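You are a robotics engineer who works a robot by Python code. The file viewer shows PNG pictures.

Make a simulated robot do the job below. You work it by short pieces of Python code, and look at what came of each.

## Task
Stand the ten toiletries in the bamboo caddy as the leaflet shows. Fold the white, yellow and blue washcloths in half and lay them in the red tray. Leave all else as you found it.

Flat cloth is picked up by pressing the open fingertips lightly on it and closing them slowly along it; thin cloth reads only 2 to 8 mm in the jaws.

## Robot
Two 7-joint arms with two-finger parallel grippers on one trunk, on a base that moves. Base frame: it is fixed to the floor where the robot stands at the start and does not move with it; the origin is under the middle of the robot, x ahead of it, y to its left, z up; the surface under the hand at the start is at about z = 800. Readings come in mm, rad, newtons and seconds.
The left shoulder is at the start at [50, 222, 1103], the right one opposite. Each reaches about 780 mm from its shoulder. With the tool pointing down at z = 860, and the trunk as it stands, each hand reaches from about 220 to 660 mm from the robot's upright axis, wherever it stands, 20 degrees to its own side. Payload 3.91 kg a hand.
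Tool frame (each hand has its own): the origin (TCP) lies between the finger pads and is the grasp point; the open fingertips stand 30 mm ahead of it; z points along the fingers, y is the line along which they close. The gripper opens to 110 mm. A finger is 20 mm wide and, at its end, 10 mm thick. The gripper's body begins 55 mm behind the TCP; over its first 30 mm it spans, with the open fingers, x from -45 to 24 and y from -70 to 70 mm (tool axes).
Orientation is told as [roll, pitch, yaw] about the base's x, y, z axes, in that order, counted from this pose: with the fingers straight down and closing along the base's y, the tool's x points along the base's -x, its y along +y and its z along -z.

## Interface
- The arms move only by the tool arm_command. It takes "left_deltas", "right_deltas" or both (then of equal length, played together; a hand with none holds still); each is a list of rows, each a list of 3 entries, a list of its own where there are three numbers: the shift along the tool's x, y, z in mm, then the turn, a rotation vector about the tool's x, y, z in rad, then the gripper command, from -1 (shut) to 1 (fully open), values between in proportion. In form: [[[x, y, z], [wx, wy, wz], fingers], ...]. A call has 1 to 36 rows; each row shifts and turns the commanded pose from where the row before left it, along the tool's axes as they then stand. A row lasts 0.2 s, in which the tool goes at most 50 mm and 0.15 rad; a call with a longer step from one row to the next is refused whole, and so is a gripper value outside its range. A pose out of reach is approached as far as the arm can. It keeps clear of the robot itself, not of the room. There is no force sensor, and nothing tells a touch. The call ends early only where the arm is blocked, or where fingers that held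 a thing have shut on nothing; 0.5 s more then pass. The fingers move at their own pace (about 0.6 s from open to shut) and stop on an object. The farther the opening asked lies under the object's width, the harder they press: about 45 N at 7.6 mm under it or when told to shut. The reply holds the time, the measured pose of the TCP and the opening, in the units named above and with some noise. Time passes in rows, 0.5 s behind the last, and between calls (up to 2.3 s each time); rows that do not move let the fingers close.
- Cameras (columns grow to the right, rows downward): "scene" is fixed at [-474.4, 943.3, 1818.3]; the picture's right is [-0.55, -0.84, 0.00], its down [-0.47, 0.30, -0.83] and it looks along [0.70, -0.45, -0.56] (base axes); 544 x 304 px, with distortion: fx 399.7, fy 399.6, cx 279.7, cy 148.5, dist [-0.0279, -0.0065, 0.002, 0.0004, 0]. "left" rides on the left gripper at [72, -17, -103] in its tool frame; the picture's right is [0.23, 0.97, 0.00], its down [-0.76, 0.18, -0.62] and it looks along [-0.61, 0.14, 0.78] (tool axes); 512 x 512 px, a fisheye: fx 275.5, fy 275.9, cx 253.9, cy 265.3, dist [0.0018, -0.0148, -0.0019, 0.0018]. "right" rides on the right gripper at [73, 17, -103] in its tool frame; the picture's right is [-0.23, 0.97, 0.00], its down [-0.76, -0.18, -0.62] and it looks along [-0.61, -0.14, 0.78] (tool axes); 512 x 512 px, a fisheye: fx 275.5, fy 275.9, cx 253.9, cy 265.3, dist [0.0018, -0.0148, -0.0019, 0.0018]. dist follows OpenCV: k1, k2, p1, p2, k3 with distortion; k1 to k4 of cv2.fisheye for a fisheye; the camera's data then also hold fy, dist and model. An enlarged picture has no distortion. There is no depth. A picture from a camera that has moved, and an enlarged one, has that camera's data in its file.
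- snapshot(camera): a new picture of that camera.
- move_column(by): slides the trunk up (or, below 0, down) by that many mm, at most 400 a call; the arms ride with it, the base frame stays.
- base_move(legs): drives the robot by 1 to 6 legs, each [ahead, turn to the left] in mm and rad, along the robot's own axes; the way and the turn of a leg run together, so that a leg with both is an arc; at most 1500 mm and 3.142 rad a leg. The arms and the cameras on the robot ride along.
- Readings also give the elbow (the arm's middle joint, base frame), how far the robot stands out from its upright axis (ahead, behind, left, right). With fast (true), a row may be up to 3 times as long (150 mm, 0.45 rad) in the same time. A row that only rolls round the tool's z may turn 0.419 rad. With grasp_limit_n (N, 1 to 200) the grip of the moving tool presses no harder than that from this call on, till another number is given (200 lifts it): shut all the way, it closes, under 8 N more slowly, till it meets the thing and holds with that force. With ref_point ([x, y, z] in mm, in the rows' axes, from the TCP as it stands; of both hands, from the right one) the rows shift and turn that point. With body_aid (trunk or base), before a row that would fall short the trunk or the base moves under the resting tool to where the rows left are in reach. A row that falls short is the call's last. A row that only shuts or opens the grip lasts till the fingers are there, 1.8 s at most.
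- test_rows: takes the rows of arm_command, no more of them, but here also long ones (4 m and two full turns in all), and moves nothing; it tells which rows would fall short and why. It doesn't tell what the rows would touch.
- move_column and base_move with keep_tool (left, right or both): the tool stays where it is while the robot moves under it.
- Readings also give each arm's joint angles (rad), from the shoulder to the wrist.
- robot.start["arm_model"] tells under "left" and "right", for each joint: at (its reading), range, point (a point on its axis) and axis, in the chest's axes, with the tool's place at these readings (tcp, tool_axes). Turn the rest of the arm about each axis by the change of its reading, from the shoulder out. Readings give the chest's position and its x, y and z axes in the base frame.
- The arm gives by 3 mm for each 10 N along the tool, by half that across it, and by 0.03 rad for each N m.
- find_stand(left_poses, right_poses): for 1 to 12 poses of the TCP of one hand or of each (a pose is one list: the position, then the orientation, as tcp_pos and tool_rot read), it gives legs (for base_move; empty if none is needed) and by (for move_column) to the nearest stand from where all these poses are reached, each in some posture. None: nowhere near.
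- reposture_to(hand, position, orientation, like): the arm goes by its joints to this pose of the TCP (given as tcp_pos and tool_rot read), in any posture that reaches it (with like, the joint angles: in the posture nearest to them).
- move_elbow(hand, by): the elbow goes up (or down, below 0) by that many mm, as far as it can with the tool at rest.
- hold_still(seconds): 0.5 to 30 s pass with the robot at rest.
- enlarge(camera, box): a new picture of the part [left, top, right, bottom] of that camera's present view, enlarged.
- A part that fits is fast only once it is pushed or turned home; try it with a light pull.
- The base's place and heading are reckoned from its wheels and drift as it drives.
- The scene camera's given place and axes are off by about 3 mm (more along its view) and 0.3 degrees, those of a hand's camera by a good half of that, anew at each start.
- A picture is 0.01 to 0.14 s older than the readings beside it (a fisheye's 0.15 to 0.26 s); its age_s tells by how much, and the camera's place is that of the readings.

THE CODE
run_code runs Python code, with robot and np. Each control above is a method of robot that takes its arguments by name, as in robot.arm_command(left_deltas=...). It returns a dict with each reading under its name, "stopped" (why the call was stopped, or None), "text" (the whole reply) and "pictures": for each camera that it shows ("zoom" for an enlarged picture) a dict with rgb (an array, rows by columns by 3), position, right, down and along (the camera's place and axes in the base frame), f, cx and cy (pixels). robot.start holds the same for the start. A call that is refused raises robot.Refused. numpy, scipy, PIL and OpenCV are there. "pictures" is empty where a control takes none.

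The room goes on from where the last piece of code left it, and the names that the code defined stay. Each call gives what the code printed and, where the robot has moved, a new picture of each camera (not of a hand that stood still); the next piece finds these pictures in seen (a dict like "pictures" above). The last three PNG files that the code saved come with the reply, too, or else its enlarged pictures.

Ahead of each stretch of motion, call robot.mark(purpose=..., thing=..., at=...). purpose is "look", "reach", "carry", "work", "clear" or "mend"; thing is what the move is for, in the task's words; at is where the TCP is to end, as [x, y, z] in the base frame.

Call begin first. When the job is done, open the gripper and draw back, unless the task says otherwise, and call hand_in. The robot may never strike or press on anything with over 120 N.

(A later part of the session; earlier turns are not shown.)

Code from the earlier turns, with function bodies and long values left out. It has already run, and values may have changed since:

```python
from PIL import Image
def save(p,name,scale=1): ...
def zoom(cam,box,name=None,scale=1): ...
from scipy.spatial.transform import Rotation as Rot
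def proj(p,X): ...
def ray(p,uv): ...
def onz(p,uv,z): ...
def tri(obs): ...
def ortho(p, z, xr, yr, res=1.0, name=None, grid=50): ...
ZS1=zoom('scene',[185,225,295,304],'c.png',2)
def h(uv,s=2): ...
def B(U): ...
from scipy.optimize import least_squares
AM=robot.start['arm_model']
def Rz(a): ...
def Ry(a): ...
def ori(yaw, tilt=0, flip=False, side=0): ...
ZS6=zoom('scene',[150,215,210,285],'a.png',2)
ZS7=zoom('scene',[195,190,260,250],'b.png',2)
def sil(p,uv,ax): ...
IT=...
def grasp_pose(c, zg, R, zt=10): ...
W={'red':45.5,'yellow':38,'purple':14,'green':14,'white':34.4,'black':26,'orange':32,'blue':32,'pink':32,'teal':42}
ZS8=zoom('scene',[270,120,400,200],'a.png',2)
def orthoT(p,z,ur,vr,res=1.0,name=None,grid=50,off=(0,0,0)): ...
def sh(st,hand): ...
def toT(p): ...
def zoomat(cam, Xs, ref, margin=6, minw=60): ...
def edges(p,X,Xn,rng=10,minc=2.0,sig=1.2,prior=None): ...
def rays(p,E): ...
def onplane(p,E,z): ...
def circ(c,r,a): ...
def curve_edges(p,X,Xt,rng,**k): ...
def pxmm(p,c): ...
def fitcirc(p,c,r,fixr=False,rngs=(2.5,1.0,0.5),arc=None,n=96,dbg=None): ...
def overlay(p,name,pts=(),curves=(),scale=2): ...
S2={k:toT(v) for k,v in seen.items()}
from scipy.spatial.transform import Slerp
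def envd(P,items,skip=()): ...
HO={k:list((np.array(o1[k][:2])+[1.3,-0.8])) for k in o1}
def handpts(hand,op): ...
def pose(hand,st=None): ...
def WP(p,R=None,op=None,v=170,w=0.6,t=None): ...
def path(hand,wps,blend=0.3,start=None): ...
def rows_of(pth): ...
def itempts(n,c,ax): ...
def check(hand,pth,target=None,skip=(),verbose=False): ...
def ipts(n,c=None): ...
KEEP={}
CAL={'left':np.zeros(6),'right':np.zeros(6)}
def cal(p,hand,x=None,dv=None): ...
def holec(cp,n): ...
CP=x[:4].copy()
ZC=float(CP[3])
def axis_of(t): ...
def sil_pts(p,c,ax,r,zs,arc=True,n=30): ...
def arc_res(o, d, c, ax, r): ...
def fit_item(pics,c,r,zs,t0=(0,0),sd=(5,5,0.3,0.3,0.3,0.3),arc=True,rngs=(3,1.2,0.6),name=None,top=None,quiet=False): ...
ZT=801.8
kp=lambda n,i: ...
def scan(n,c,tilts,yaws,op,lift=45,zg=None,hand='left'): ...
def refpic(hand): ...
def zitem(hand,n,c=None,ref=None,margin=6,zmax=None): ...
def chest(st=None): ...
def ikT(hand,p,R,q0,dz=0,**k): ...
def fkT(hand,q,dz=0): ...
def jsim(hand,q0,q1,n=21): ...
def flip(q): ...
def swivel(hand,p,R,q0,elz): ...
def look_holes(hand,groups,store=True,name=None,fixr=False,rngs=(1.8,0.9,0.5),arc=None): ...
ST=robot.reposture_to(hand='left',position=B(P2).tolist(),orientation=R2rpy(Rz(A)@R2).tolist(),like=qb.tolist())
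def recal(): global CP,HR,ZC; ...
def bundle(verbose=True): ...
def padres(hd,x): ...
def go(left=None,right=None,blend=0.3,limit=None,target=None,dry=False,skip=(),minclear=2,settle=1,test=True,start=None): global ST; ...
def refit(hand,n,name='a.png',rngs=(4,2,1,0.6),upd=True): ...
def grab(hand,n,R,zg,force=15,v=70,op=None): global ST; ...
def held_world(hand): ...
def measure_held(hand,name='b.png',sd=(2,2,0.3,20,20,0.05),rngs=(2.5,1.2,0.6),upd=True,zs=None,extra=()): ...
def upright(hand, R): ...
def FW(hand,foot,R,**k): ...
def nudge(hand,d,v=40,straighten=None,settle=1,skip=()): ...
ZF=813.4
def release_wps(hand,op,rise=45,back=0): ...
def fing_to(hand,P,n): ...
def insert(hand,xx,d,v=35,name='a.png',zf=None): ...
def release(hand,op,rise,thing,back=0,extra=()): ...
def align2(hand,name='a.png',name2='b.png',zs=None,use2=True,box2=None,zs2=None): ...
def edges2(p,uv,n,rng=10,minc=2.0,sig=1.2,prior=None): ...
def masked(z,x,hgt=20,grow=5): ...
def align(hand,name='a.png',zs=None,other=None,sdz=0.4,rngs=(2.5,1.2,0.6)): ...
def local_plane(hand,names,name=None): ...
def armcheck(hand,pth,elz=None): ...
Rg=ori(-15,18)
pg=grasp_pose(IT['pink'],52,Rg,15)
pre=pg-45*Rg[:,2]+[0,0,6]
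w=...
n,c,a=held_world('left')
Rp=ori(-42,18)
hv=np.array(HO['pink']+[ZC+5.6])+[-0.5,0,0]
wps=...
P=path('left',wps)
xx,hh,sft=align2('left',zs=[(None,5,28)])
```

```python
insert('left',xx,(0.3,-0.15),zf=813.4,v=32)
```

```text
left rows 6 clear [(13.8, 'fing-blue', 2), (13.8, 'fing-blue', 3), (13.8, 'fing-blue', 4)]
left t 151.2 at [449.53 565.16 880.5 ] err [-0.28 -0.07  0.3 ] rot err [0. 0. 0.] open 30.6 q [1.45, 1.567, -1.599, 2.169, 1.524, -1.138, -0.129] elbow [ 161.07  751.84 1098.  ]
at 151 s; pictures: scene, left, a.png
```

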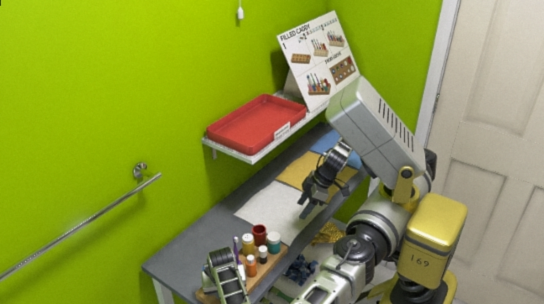

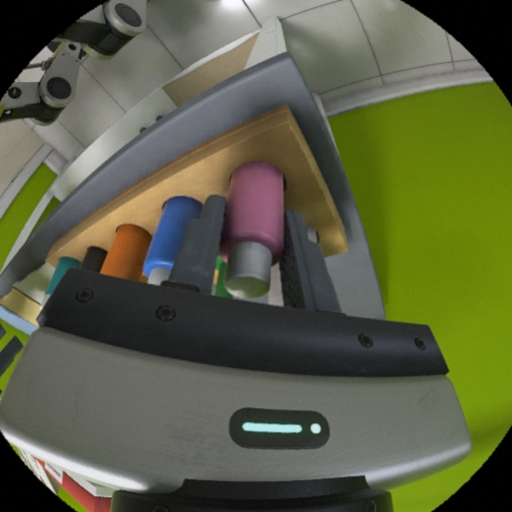

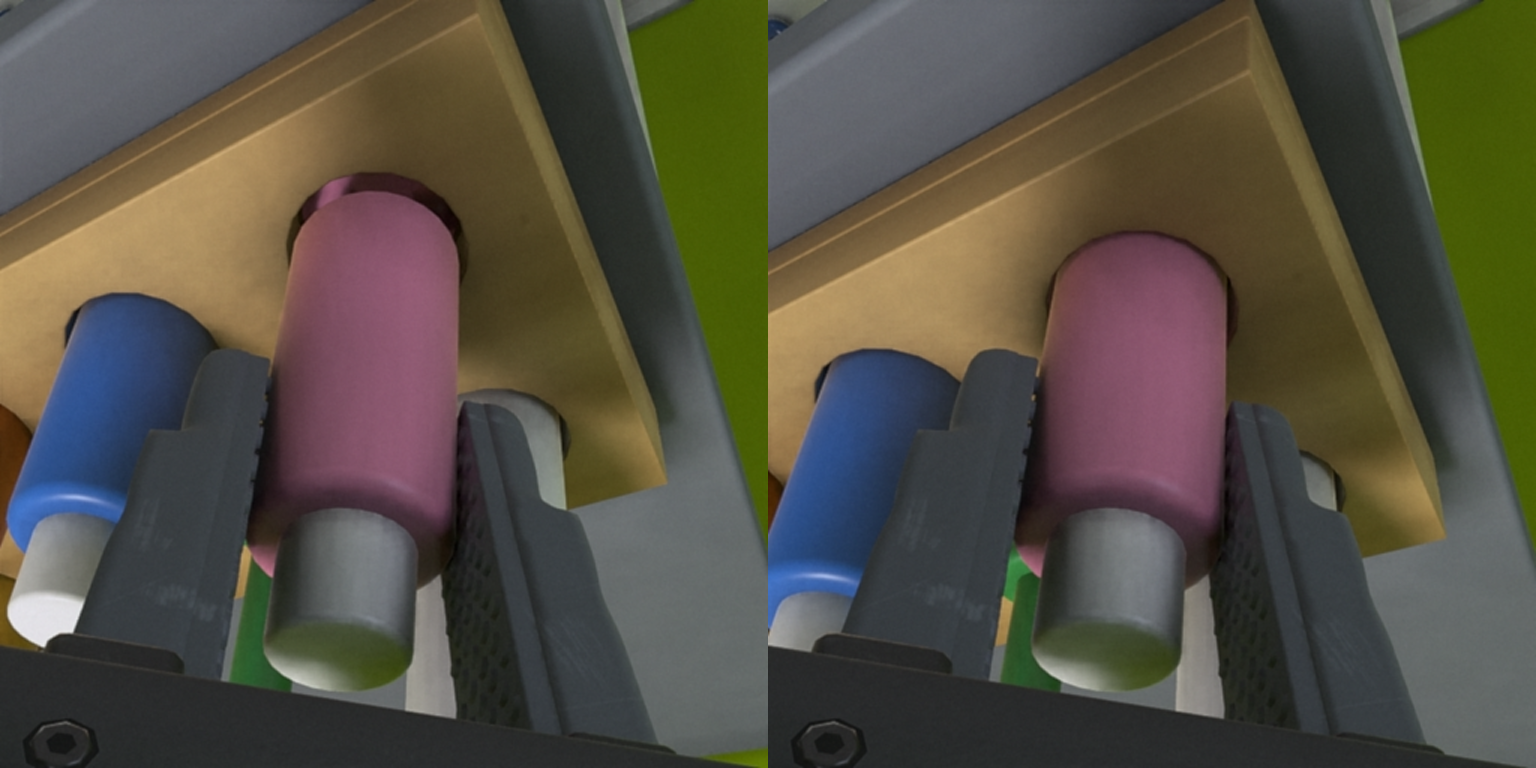

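```python
release('left',42,105,"pink bottle",back=0)
# scene camera, corrected into the present frame with the caddy's known points
def scene_pic(box=None):
    p=toT(zoom('scene',box) if box else robot.snapshot(camera='scene')['pictures']['scene']); return cal(p,'scene')
obs=[(toT(ZS1),h(uv),holec(CP,n)) for n,uv in {'teal':(807,188),'red':(697,128),'black':(723,277),'yellow':(611,213),'orange':(633,372),'blue':(538,473),'white':(321,506),'green':(424,401),'purple':(521,304)}.items()]
obs+=[(toT(ZS8),h((255,130)),np.array([718.4,-221,877.]))]
obs+=[(toT(ZS6),h((620.5,350.5)),np.array([617.5,537.8,886.5])),(toT(ZS7),h((327,129)),np.array([738.8,334.5,887.])),(toT(ZS6),h((476,82)),np.array([722.5,501,924.]))]
def f(x): return np.concatenate([(proj(cal(p,'scene',x),X)-np.array(uv))/pxmm(p,X)/1.0 for p,uv,X in obs]+[x/[10,10,3,6,6,6]])
s=least_squares(f,np.zeros(6)); CAL['scene']=s.x; print(s.x,s.fun)
ZA=scene_pic([195,88,315,168]); save(ZA,'a.png',2)
ZB=scene_pic([225,160,335,255]); save(ZB,'b.png',2)
ZRc=cal(toT(zoom('right',[0,50,320,290])),'right'); save(ZRc,'c.png',2)
```

```text
fingers to item [-1.7, 0.9, 3.2, 3.5, 4.5, 15.1, 40.7, 54.4]
left rows 7 clear [(11.1, 'fing-blue', 3), (11.2, 'fing-blue', 2), (12.4, 'fing-blue', 1)]
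left t 153.3 at [449.06 564.81 986.7 ] err [-0.46 -0.35  1.2 ] rot err [0. 0. 0.] open 40.6 q [1.611, 1.552, -1.365, 2.154, 1.74, -1.464, -0.106] elbow [ 165.15  751.29 1106.  ]
[-8.87 -5.42  5.86  1.02  1.71  6.83] [-0.89 -0.42 -0.67 -0.07 -0.62 -0.26 -0.2   0.18 -0.12 -0.21 -0.   -0.02  0.13 -0.44  0.01  0.14 -0.32  0.17  0.15  0.52  1.19 -0.2   0.72 -0.44  0.52  1.
 -0.89 -0.54  1.95  0.17  0.28  1.14]
at 153 s; pictures: scene, left, a.png, b.png, c.png
```

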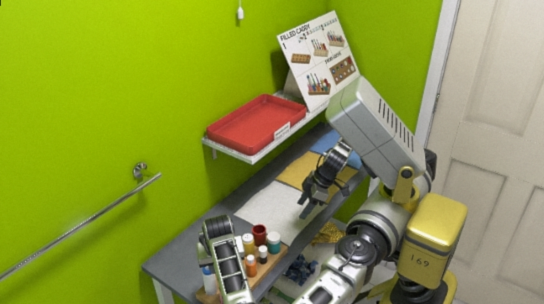

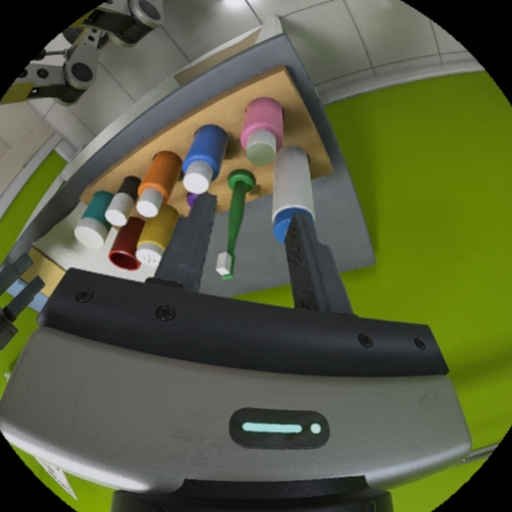

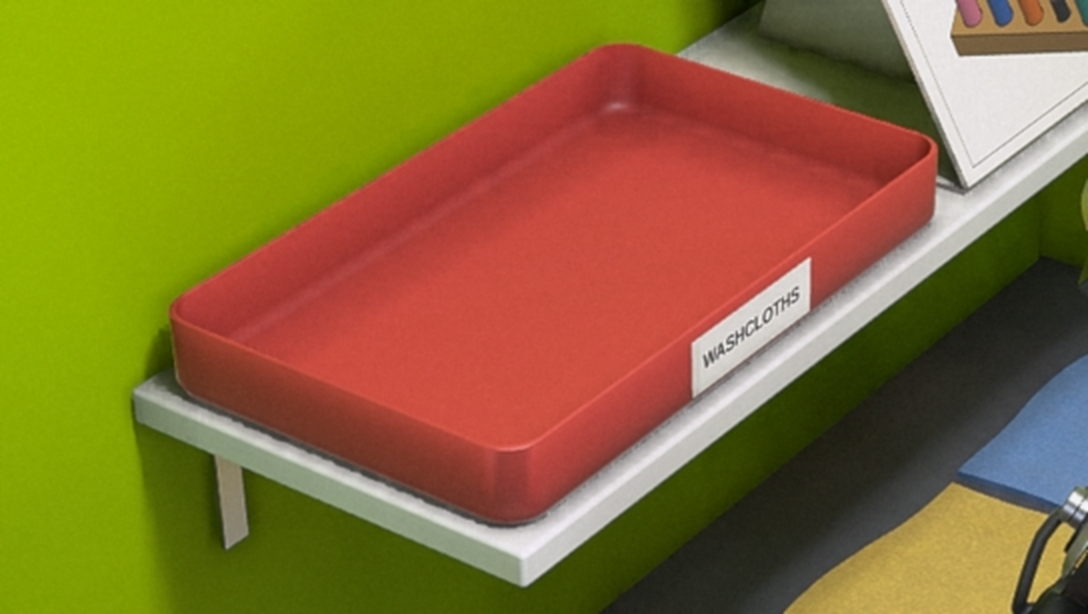

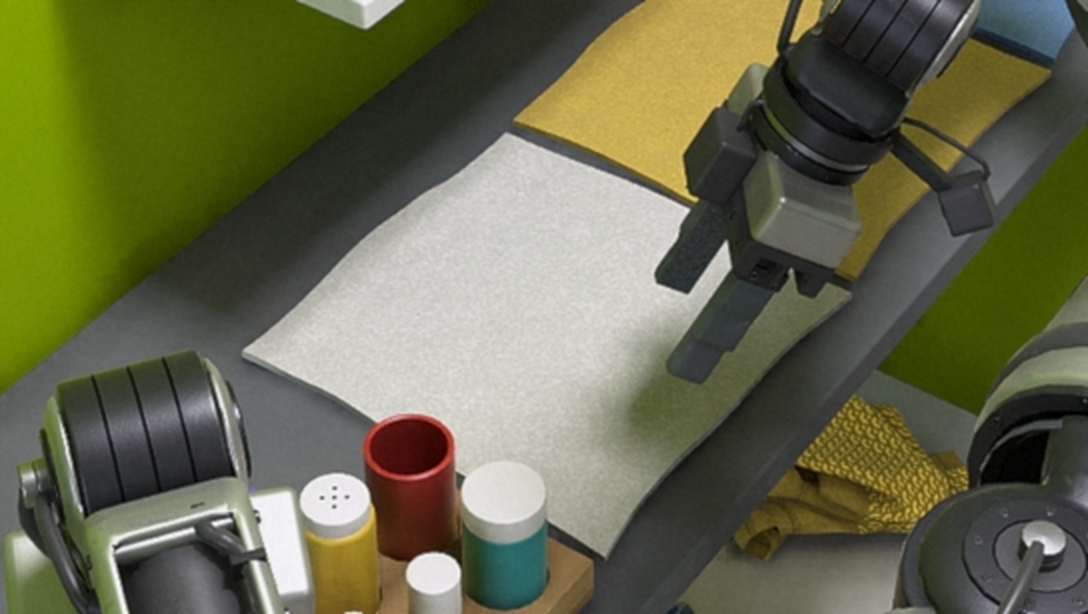

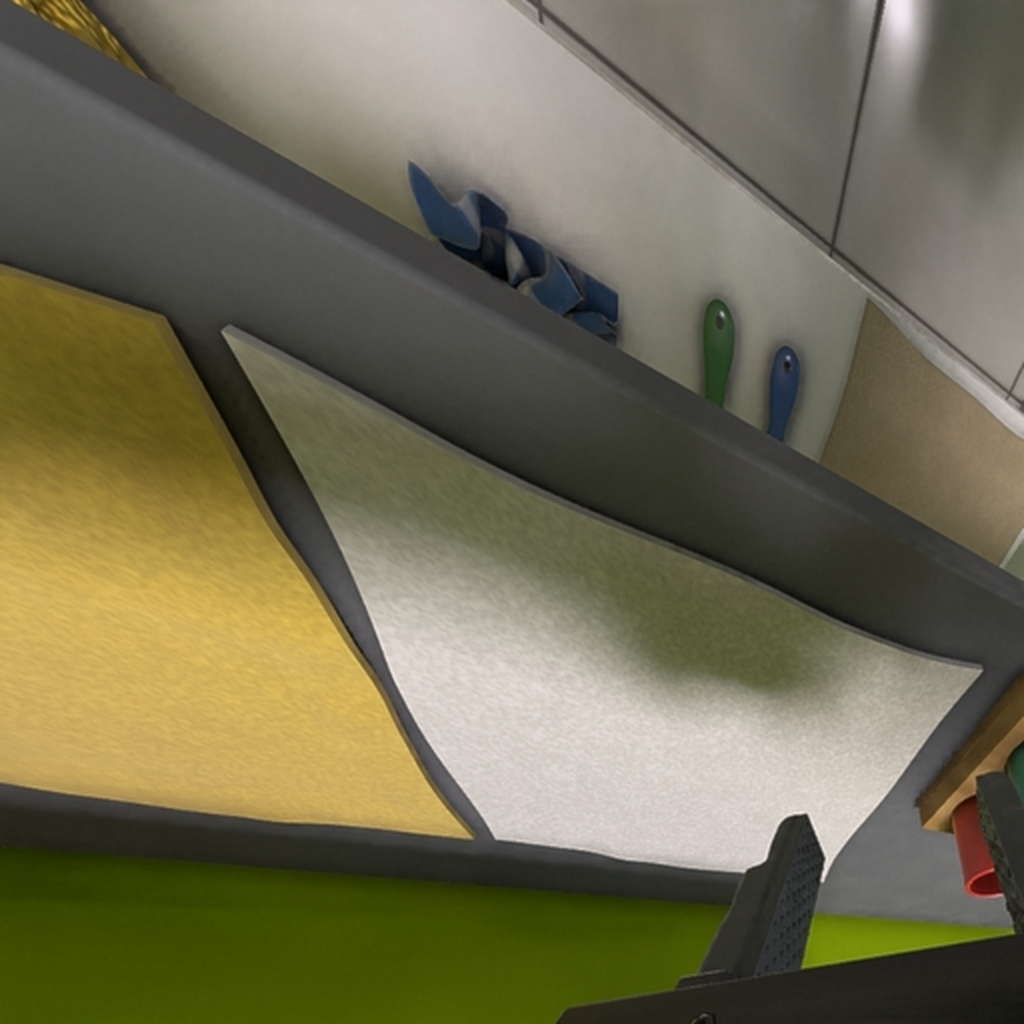

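```python
for n,o in {'white FR':[(ZB,h((851,291))),(ZRc,h((222,331)))],'white FL':[(ZB,h((607,556))),(ZRc,h((983,669)))],'white BR':[(ZB,h((507,132))),(ZRc,h((495,839)))],'white BL':[(ZB,h((242,352))),(ZRc,h((826,881)))],'yel BL':[(ZB,h((513,121))),(ZRc,h((473,837)))],'yel FL':[(ZB,h((855,277))),(ZRc,h((160,322)))]}.items():
    X,res=tri(o); print(n,X,np.array(res),onz(*o[0],806)[:2],onz(*o[1],806)[:2])
print('thickness white',sil(ZB,h((243,359)),onz(ZB,h((242,352)),806)), 'blue',sil(ZA,h((959,481)),onz(ZA,h((959,471)),806)))
def onuT(p,uv,u):
    d=ray(p,uv); o=p['position']; return o+d*(u-o[0])/d[0]
for u in (772,778,784): print('shelf BL top',onuT(ZA,h((134,391)),u),'bottom',onuT(ZA,h((137,418)),u))
for z in (1100,1103): print('shelf FL top',onz(ZA,h((526,560)),z),'BL',onz(ZA,h((134,391)),z),'front far',onz(ZA,h((1085,118)),z))
for z in (1140,1143):
    print(z,[onz(ZA,h(q),z)[:2].round(0).tolist() for q in [(200,340),(440,439),(560,428),(900,173),(905,126),(660,50),(580,55),(200,288)]])
print('tray base',[onz(ZA,h(q),1102)[:2].round(0).tolist() for q in [(200,402),(470,519),(560,503),(920,232)]])
print('leaflet bottom left',onz(ZA,h((965,188)),1102))
_=ortho(ZRc,806,(380,720),(-120,330),0.5,'a.png')
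_=ortho(cal(S2['right'],'right'),806,(380,780),(-540,330),0.7,'b.png')
_=ortho(scene_pic([225,120,400,255]),806,(380,780),(-540,330),0.7,'c.png')
```

```text
white FR [422.44  28.04 810.22] [0.24 0.24] [424.8   23.64] [424.34  25.47]
white FL [428.85 273.33 805.69] [0.02 0.02] [428.71 273.56] [428.66 273.12]
white BR [676.34  16.53 805.52] [0.45 0.45] [676.33  16.4 ] [674.74  17.36]
white BL [680.44 267.45 807.64] [1.63 1.63] [683.45 264.58] [680.39 268.41]
yel BL [681.7    2.52 802.98] [0.37 0.37] [679.72   5.12] [675.64   5.17]
yel FL [425.99  16.95 811.  ] [0.32 0.32] [428.85  11.63] [428.3   13.65]
thickness white [ -0.19 800.59] blue [ -0.26 798.85]
shelf BL top [ 772.    288.77 1114.52] bottom [ 772.    289.13 1100.88]
shelf BL top [ 778.    283.4  1109.56] bottom [ 778.    283.76 1095.81]
shelf BL top [ 784.    278.03 1104.59] bottom [ 784.    278.4  1090.74]
shelf FL top [ 568.68  275.83 1100.  ] BL [ 789.54  273.07 1100.  ] front far [ 573.45 -189.37 1100.  ]
shelf FL top [ 565.98  279.06 1103.  ] BL [ 785.92  276.31 1103.  ] front far [ 570.73 -184.2  1103.  ]
1140 [[747.0, 271.0], [613.0, 272.0], [578.0, 238.0], [581.0, -23.0], [604.0, -65.0], [749.0, -65.0], [779.0, -38.0], [777.0, 239.0]]
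1143 [[743.0, 274.0], [610.0, 276.0], [575.0, 242.0], [578.0, -19.0], [601.0, -60.0], [745.0, -60.0], [775.0, -33.0], [773.0, 242.0]]
tray base [[757.0, 265.0], [604.0, 268.0], [580.0, 238.0], [578.0, -39.0]]
leaflet bottom left [ 583.36  -88.5  1102.  ]
at 153 s; pictures: a.png, b.png, c.png
```

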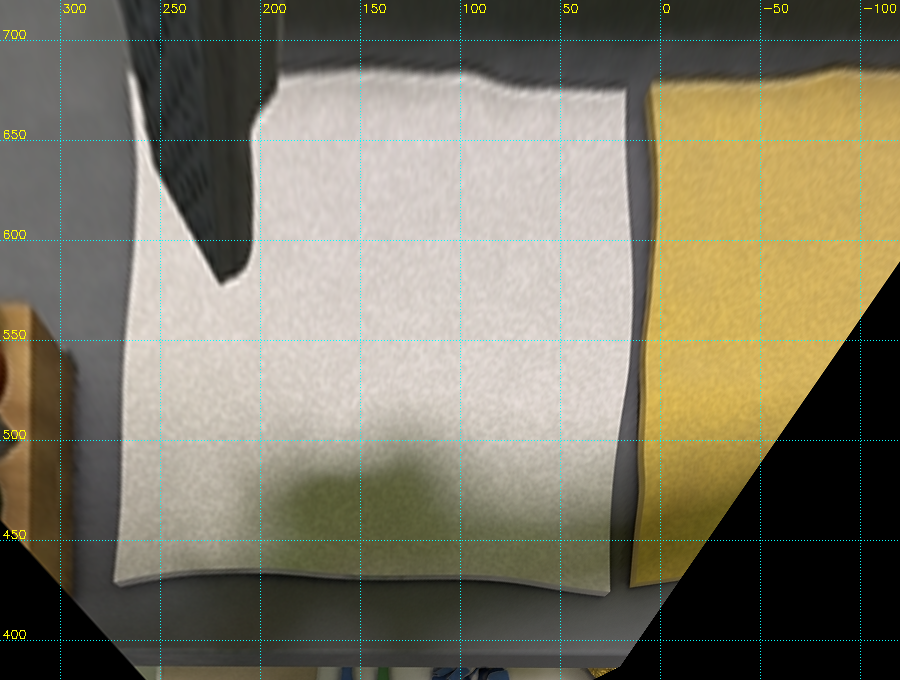

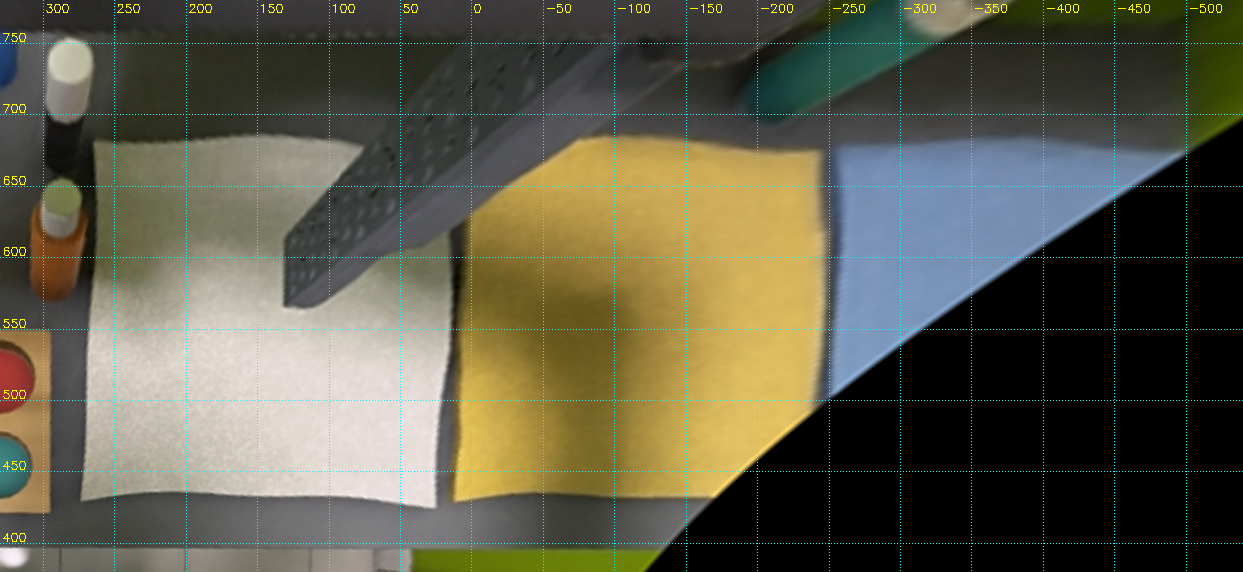

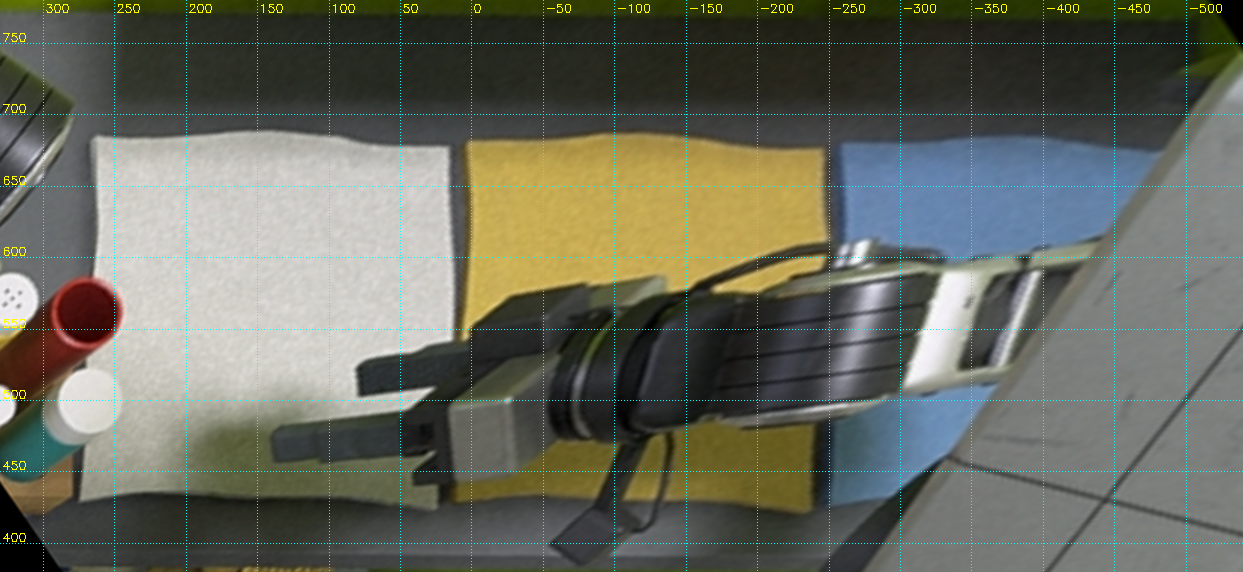

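```python
ZK=scene_pic([215,0,375,120]); save(ZK,'a.png',2)
sp=scene_pic()
for u in (650,700,740,770,786): print('cord knob bottom',onuT(sp,(240.5,19.5),u))
print('leaflet top-left',[ (lambda d,o: o+d*(v-o[1])/d[1])(ray(sp,(277,36)),sp['position']) for v in (-88,)])
def sh(st,hand): return np.array([st[0],st[1],st[3]])+Rz(np.radians(st[2]))@np.array([50,222 if hand=='left' else -222,0])
def cori(hand,tilt=0,lean=0,yaw=0):
    # closing along u, camera to the outer side; tilt: fingers lean away from the robot; lean: wrist goes to the hand's outer side
    s=1 if hand=='left' else -1
    return Rz(np.radians(yaw))@Ry(-np.radians(tilt))@ori(-90*s,lean)
def TP(tip,R): return np.array(tip,float)-30*R[:,2]
print(cori('left',30)[:,2],cori('left',0,20)[:,2],cori('right',0,20)[:,2],cori('left')[:,0])
cases={'whiteL':('left',[554,219,802],0,0),'whiteR':('right',[554,69,802],0,0),'yelL':('left',[554,-40,802],0,22),'yelR':('right',[554,-195,802],0,0),
 'liftL':('left',[500,200,1000],20,0),'liftR':('right',[500,50,1000],20,0),'overL':('left',[600,195,1275],40,0),'overR':('right',[600,45,1275],40,0),
 'backL':('left',[732,195,1225],42,0),'backR':('right',[732,45,1225],42,0),'endL':('left',[640,195,1120],25,0),'endR':('right',[640,45,1120],25,0)}
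for hd_,z in ((0,1103),(0,1165),(-10,1165),(-15,1140),(-15,1165),(-15,1103),(-20,1140)):
    o=[]
    for k,(hd,tip,t,l) in cases.items():
        R=cori(hd,t,l); o.append('%s %.0f'%(k,np.linalg.norm(TP(tip,R)-190*R[:,2]-sh((86.5,232.8,hd_,z),hd))))
    print(hd_,z,' '.join(o))
```

```text
cord knob bottom [ 650.    198.94 1503.79]
cord knob bottom [ 700.    140.54 1482.14]
cord knob bottom [ 740.     93.82 1464.83]
cord knob bottom [ 770.     58.78 1451.84]
cord knob bottom [ 786.     40.09 1444.91]
leaflet top-left [array([ 730.27,  -88.  , 1365.04])]
[ 0.5   0.   -0.87] [ 0.   -0.34 -0.94] [ 0.    0.34 -0.94] [-0.  1.  0.]
0 1103 whiteL 486 whiteR 429 yelL 595 yelR 472 liftL 398 liftR 309 overL 536 overR 470 backL 592 backR 533 endL 532 endR 465
0 1165 whiteL 500 whiteR 445 yelL 608 yelR 487 liftL 387 liftR 294 overL 499 overR 427 backL 564 backR 502 endL 510 endR 440
-10 1165 whiteL 463 whiteR 483 yelL 574 yelR 519 liftL 351 liftR 333 overL 469 overR 458 backL 529 backR 538 endL 473 endR 477
-15 1140 whiteL 437 whiteR 495 yelL 550 yelR 530 liftL 337 liftR 357 overL 469 overR 489 backL 523 backR 566 endL 464 endR 504
-15 1165 whiteL 445 whiteR 502 yelL 557 yelR 536 liftL 333 liftR 353 overL 454 overR 474 backL 511 backR 556 endL 455 endR 496
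-15 1103 whiteL 429 whiteR 488 yelL 542 yelR 523 liftL 346 liftR 365 overL 494 overR 513 backL 541 backR 584 endL 480 endR 519
-20 1140 whiteL 418 whiteR 514 yelL 532 yelR 549 liftL 318 liftR 376 overL 455 overR 504 backL 505 backR 584 endL 446 endR 523
at 153 s; pictures: a.png
```

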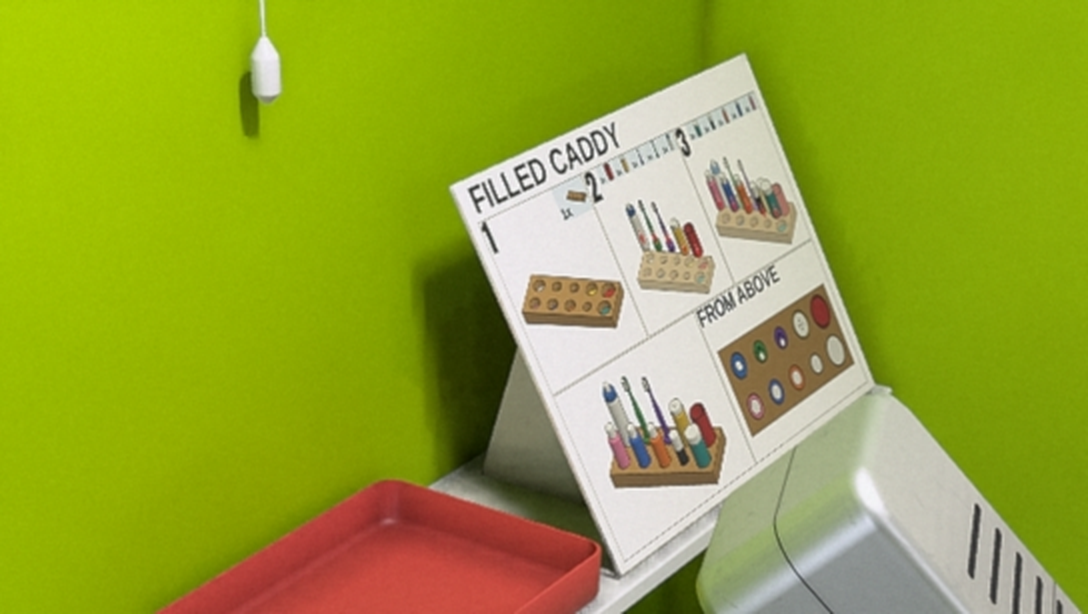

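```python
import inspect
ps=scene_pic()
Image.fromarray(np.asarray(ps['rgb']).astype(np.uint8)).resize((1360,760),Image.BICUBIC).save('s0.png')
print(proj(ps,np.array([[428,268,806],[681,268,806],[425,-500,806],[677,-500,806],[578,273,1142],[777,-62,1142]],float)))
pl=cal(refpic('left'),'left'); pr=cal(refpic('right'),'right')
Image.fromarray(np.hstack([np.asarray(pl['rgb']),np.asarray(pr['rgb'])]).astype(np.uint8)).resize((1536,768),Image.BICUBIC).save('s1.png')
print(ST['text'])
```

```text
[[290.76 245.04]
 [233.06 215.21]
 [382.56 142.61]
 [334.7  126.9 ]
 [250.08 148.25]
 [263.72  92.34]]
t: 153.3
left_tcp_pos: [207.8, 691.0, 986.7]
left_tool_rot: [0.002, -0.312, -0.352]
left_opening: 40.6
left_joint angles: [1.611, 1.552, -1.365, 2.154, 1.74, -1.464, -0.106]
left_elbow: [-125.0, 759.0, 1106.0]
right_tcp_pos: [316.3, 341.6, 940.7]
right_tool_rot: [0.0, -0.47, 1.04]
right_opening: 56.8
right_joint angles: [1.44, 0.571, -1.412, 2.372, 1.134, -1.501, 1.108]
right_elbow: [416.0, 20.0, 1070.0]
left joints allow a turn about the tool's z of: [2.793, -2.967]
trunk travel left (down, up): [-345.0, 138.0]
robot x, y, heading: [-6.1, 247.4, 0.368]
stands out: [400.0, 290.0, 580.0, 430.0]
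chest position: [-5.8, 248.3, 1101.3]
chest axes: [[0.9312, 0.3646, 0.0], [-0.3646, 0.9312, 0.0], [0.0, 0.0, 1.0]]
at 153 s; pictures: s0.png, s1.png
```

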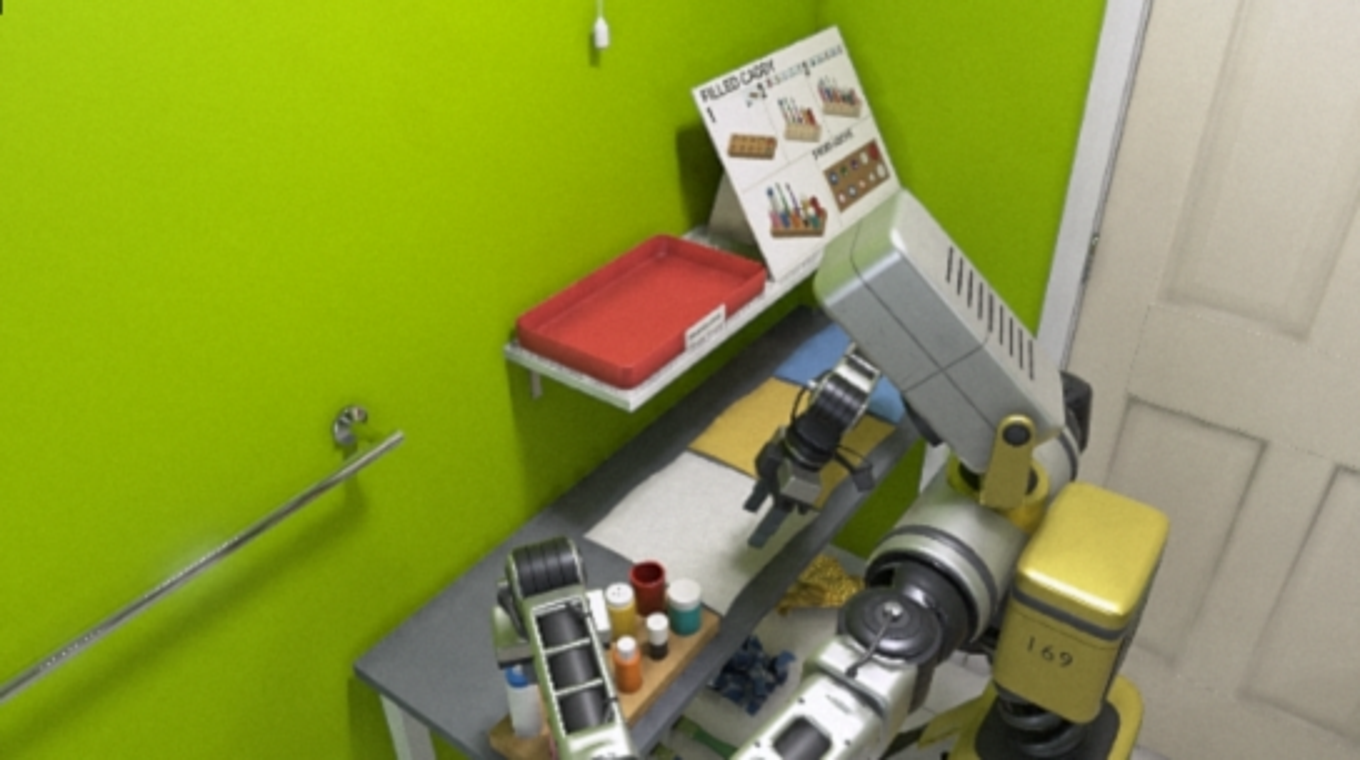

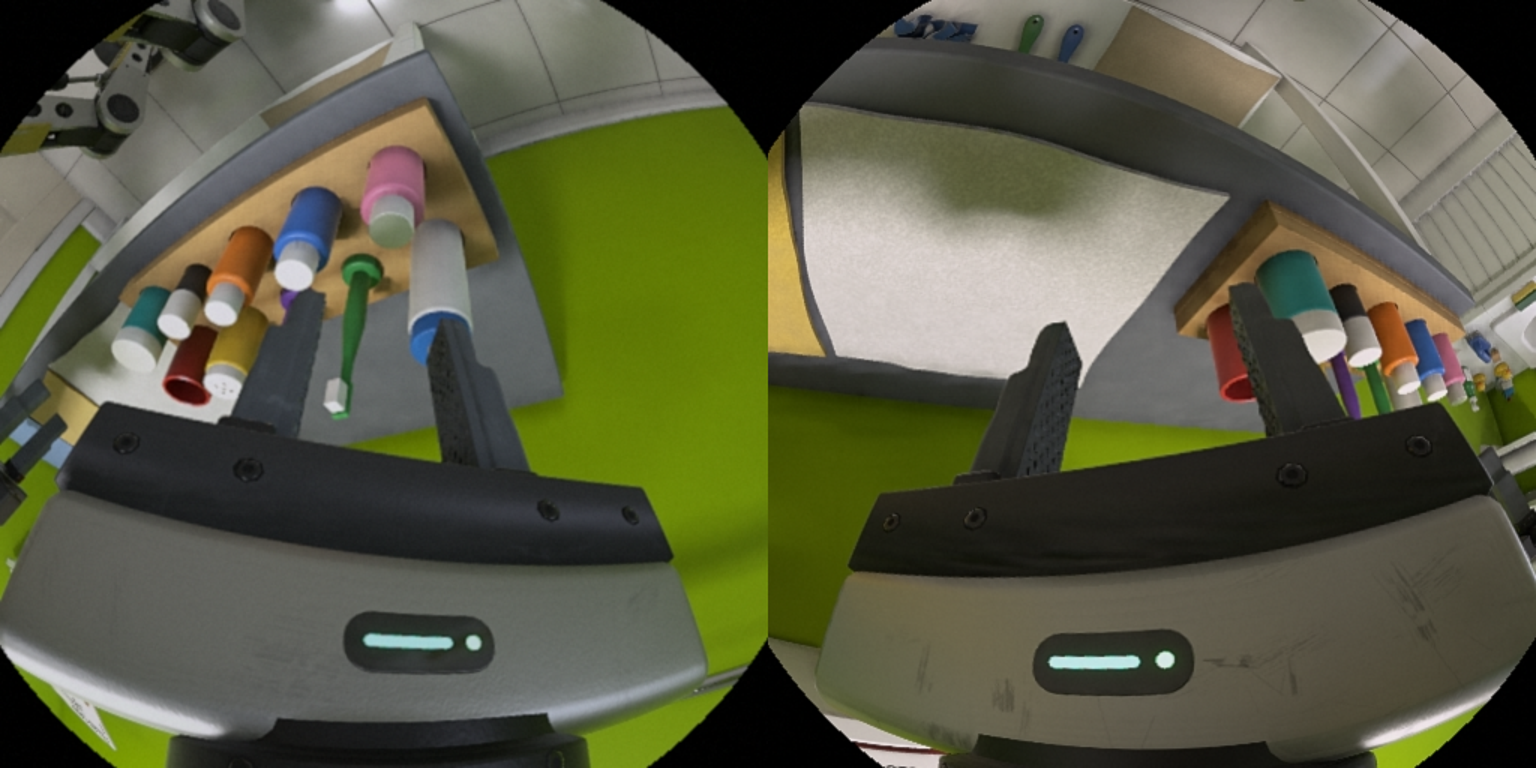

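```python
z=zoom('scene',[262,112,302,152])
Image.fromarray(np.asarray(z['rgb']).astype(np.uint8)).resize((800,800),Image.BICUBIC).save('s0.png')
p2=scene_pic([220,110,400,290])
ortho(p2,806,(380,780),(-520,320),0.7,'s1.png')
print(z['rgb'].shape)
```

```text
(307, 544, 3)
at 153 s; pictures: s0.png, s1.png
```

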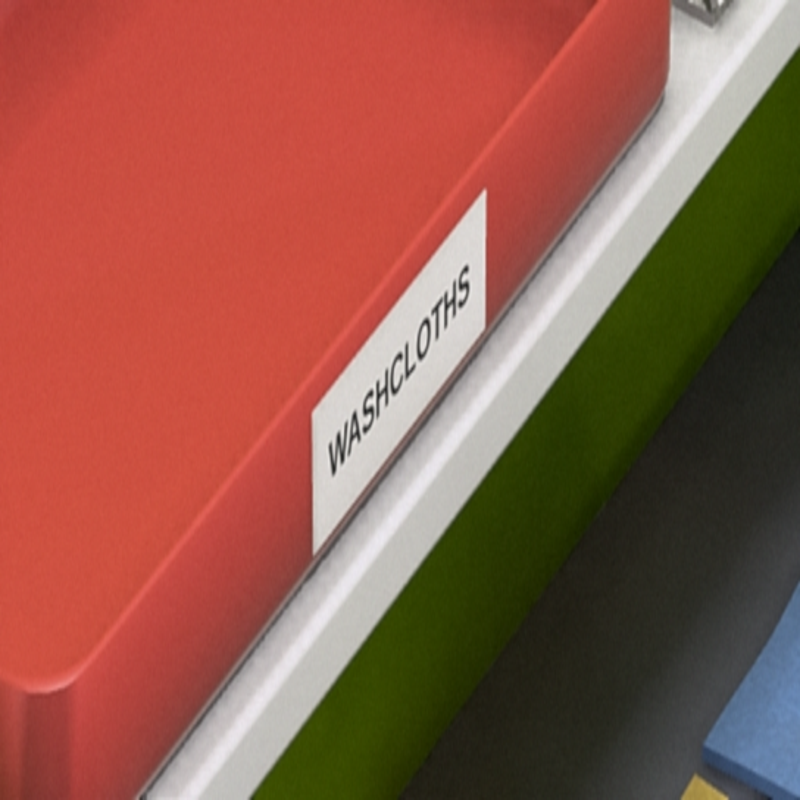

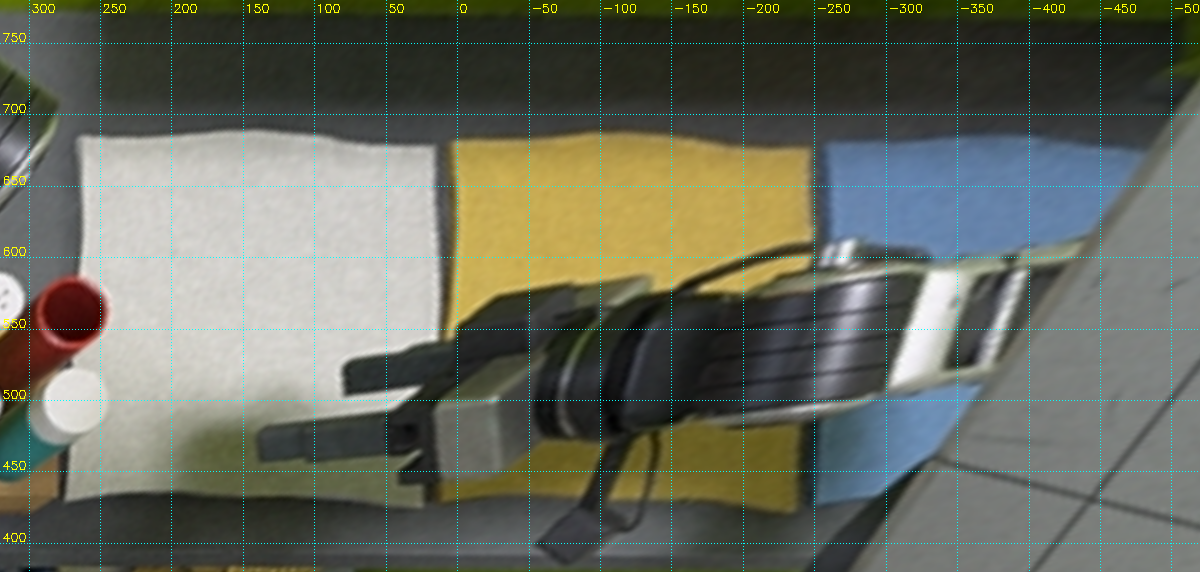

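```python
im=ortho(pr,805,(380,780),(-120,320),0.5,'s0.png')
print(robot.start['text'][:1500])
print(AM['left']['range'],AM['right']['range'])
```

```text
t: 0.0
left_tcp_pos: [259.0, 400.4, 1077.5]
left_tool_rot: [0.0, 0.0, 0.0]
left_opening: 110.1
left_joint angles: [0.621, 2.056, -0.265, 2.124, 2.121, -1.689, 0.372]
left_elbow: [-12.0, 488.0, 1223.0]
right_tcp_pos: [398.3, 65.8, 1034.8]
right_tool_rot: [0.0, 0.0, 0.0]
right_opening: 110.1
right_joint angles: [1.838, 0.037, -1.485, 1.431, 1.824, -1.698, 1.422]
right_elbow: [337.0, -213.0, 1183.0]
trunk travel left (down, up): [-345.0, 138.0]
robot x, y, heading: [2.2, -1.0, 0.004]
stands out: [440.0, 290.0, 560.0, 290.0]
chest position: [-0.0, 0.0, 1102.7]
chest axes: [[1.0, 0.0, 0.0], [0.0, 1.0, 0.0], [0.0, 0.0, 1.0]]
[[-1.15192, 2.96706], [-0.40143, 2.56563], [-2.56563, 2.56563], [0.03491, 2.51327], [-2.86234, 2.86234], [-2.00713, 2.00713], [-3.00197, 3.00197]] [[-1.15192, 2.96706], [-0.40143, 2.56563], [-2.56563, 2.56563], [0.03491, 2.51327], [-2.86234, 2.86234], [-2.00713, 2.00713], [-3.00197, 3.00197]]
at 153 s; pictures: s0.png
```

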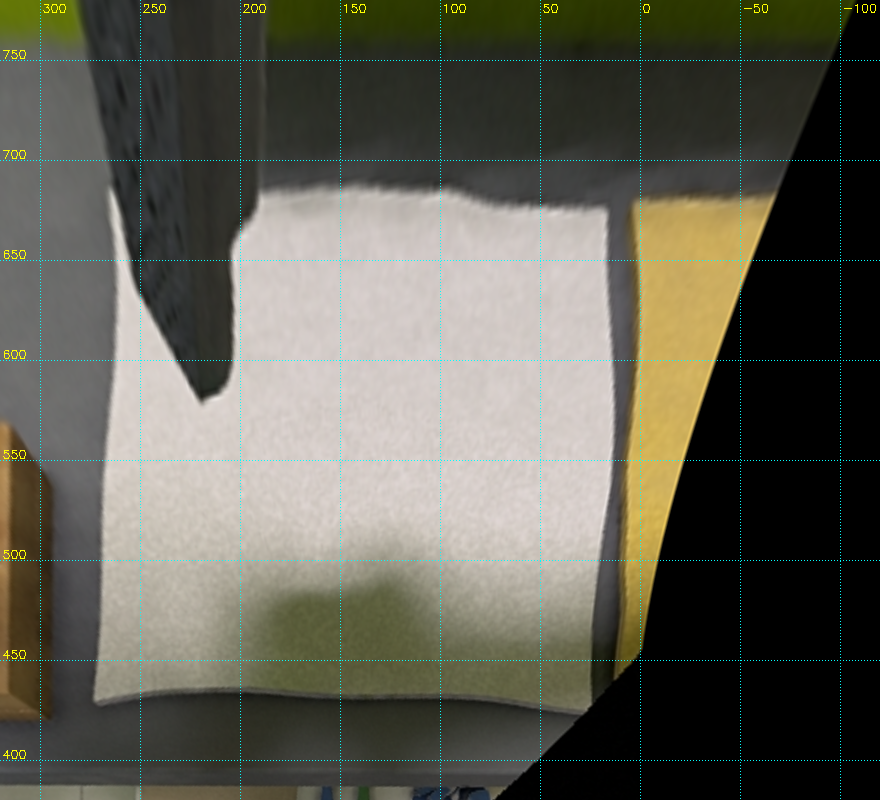

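```python
def seq(hand,poses,q0,dz):
    q=np.array(q0,float); 
    p0,R0=poses[0]
    for p1,R1 in poses[1:]:
        sl=Slerp([0,1],Rot.from_matrix(np.array([R0,R1])))
        for s in np.linspace(0,1,8)[1:]:
            q,e=ikT(hand,p0*(1-s)+p1*s,sl(s).as_matrix(),q,dz)
        P=fkT(hand,q,dz)[2]
        print(hand,p1.round(),'e %.1f'%e,'q',q.round(2),'elb',P[3].round(),'sw %.0f'%np.linalg.norm(P[5]-P[1]))
        p0,R0=p1,R1
for hd,vp,vt,up in (('left',220,200,560),('right',60,40,554)):
    p,R=pose(hd)
    L=[(p+[0,0,62],R)]
    for tip,tl in (((up-60,vp,900),0),((up,vp,802),0),((500,vp,900),15),((480,vp,1100),25),((500,vt,1285),40),((732,vt,1260),40),((732,vt,1225),40),((640,vt,1119),30)):
        Rr=cori(hd,tl); L.append((TP(tip,Rr),Rr))
    seq(hd,L,ST[hd+'_joint angles'],62)
```

```text
left [500. 220. 930.] e 0.0 q [ 1.49  0.23 -1.61  1.62  1.49 -1.51 -0.17] elb [ 432.  500. 1138.] sw 434
left [560. 220. 832.] e 0.0 q [ 1.33  0.11 -1.7   1.22  1.39 -1.35 -0.42] elb [ 427.  467. 1090.] sw 503
left [492. 220. 929.] e 0.0 q [ 1.52  0.25 -1.68  1.83  1.22 -1.47  0.06] elb [ 431.  507. 1145.] sw 388
left [ 467.  220. 1127.] e 0.0 q [ 1.88  0.24 -1.39  1.92  1.5  -1.76  0.1 ] elb [ 417.  504. 1255.] sw 368
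left [ 481.  200. 1308.] e 0.0 q [ 2.22  0.11 -1.25  1.56  1.51 -1.89 -0.14] elb [ 372.  468. 1347.] sw 445
left [ 713.  200. 1283.] e 0.0 q [ 2.07 -0.27 -1.42  0.37  1.3  -1.47 -0.93] elb [ 383.  355. 1301.] sw 583
left [ 713.  200. 1248.] e 0.0 q [ 2.   -0.14 -1.45  0.65  1.27 -1.46 -0.77] elb [ 402.  391. 1286.] sw 568
left [ 625.  200. 1145.] e 0.0 q [ 1.86  0.1  -1.47  1.3   1.32 -1.58 -0.37] elb [ 424.  462. 1249.] sw 490
right [494.  60. 930.] e 0.0 q [ 1.43  0.8  -1.54  1.94  1.45 -1.54 -0.44] elb [ 353. -191. 1133.] sw 365
right [554.  60. 832.] e 0.0 q [ 1.28  0.64 -1.62  1.56  1.34 -1.35 -0.63] elb [ 373. -154. 1091.] sw 445
right [492.  60. 929.] e 0.0 q [ 1.41  0.88 -1.57  2.14  1.16 -1.44 -0.29] elb [ 336. -208. 1130.] sw 316
right [ 467.   60. 1127.] e 0.0 q [ 1.81  0.89 -1.28  2.24  1.55 -1.75 -0.24] elb [ 329. -210. 1216.] sw 291
right [ 481.   40. 1308.] e 0.0 q [ 2.13  0.8  -1.12  1.93  1.6  -1.92 -0.47] elb [ 316. -192. 1287.] sw 367
right [ 713.   40. 1283.] e 0.0 q [ 1.97  0.44 -1.32  1.04  1.28 -1.54 -1.  ] elb [ 388.  -99. 1277.] sw 528
right [ 713.   40. 1248.] e 0.0 q [ 1.91  0.49 -1.33  1.16  1.26 -1.5  -0.93] elb [ 389. -115. 1258.] sw 511
right [ 625.   40. 1145.] e 0.0 q [ 1.77  0.73 -1.35  1.67  1.33 -1.59 -0.66] elb [ 363. -175. 1213.] sw 422
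at 153 s; pictures: none, as the robot has not moved
```

```python
z=zoom('scene',[280,170,500,304])
Image.fromarray(np.asarray(z['rgb']).astype(np.uint8)).resize((1320,804),Image.BICUBIC).save('s0.png')
z=zoom('left',[0,0,300,300])
Image.fromarray(np.asarray(z['rgb']).astype(np.uint8)).resize((900,900),Image.BICUBIC).save('s1.png')
s0=robot.start['pictures']
Image.fromarray(np.hstack([np.asarray(s0['left']['rgb']),np.asarray(s0['right']['rgb'])]).astype(np.uint8)).resize((1536,768),Image.BICUBIC).save('s2.png')
```

```text
at 153 s; pictures: s0.png, s1.png, s2.png
```

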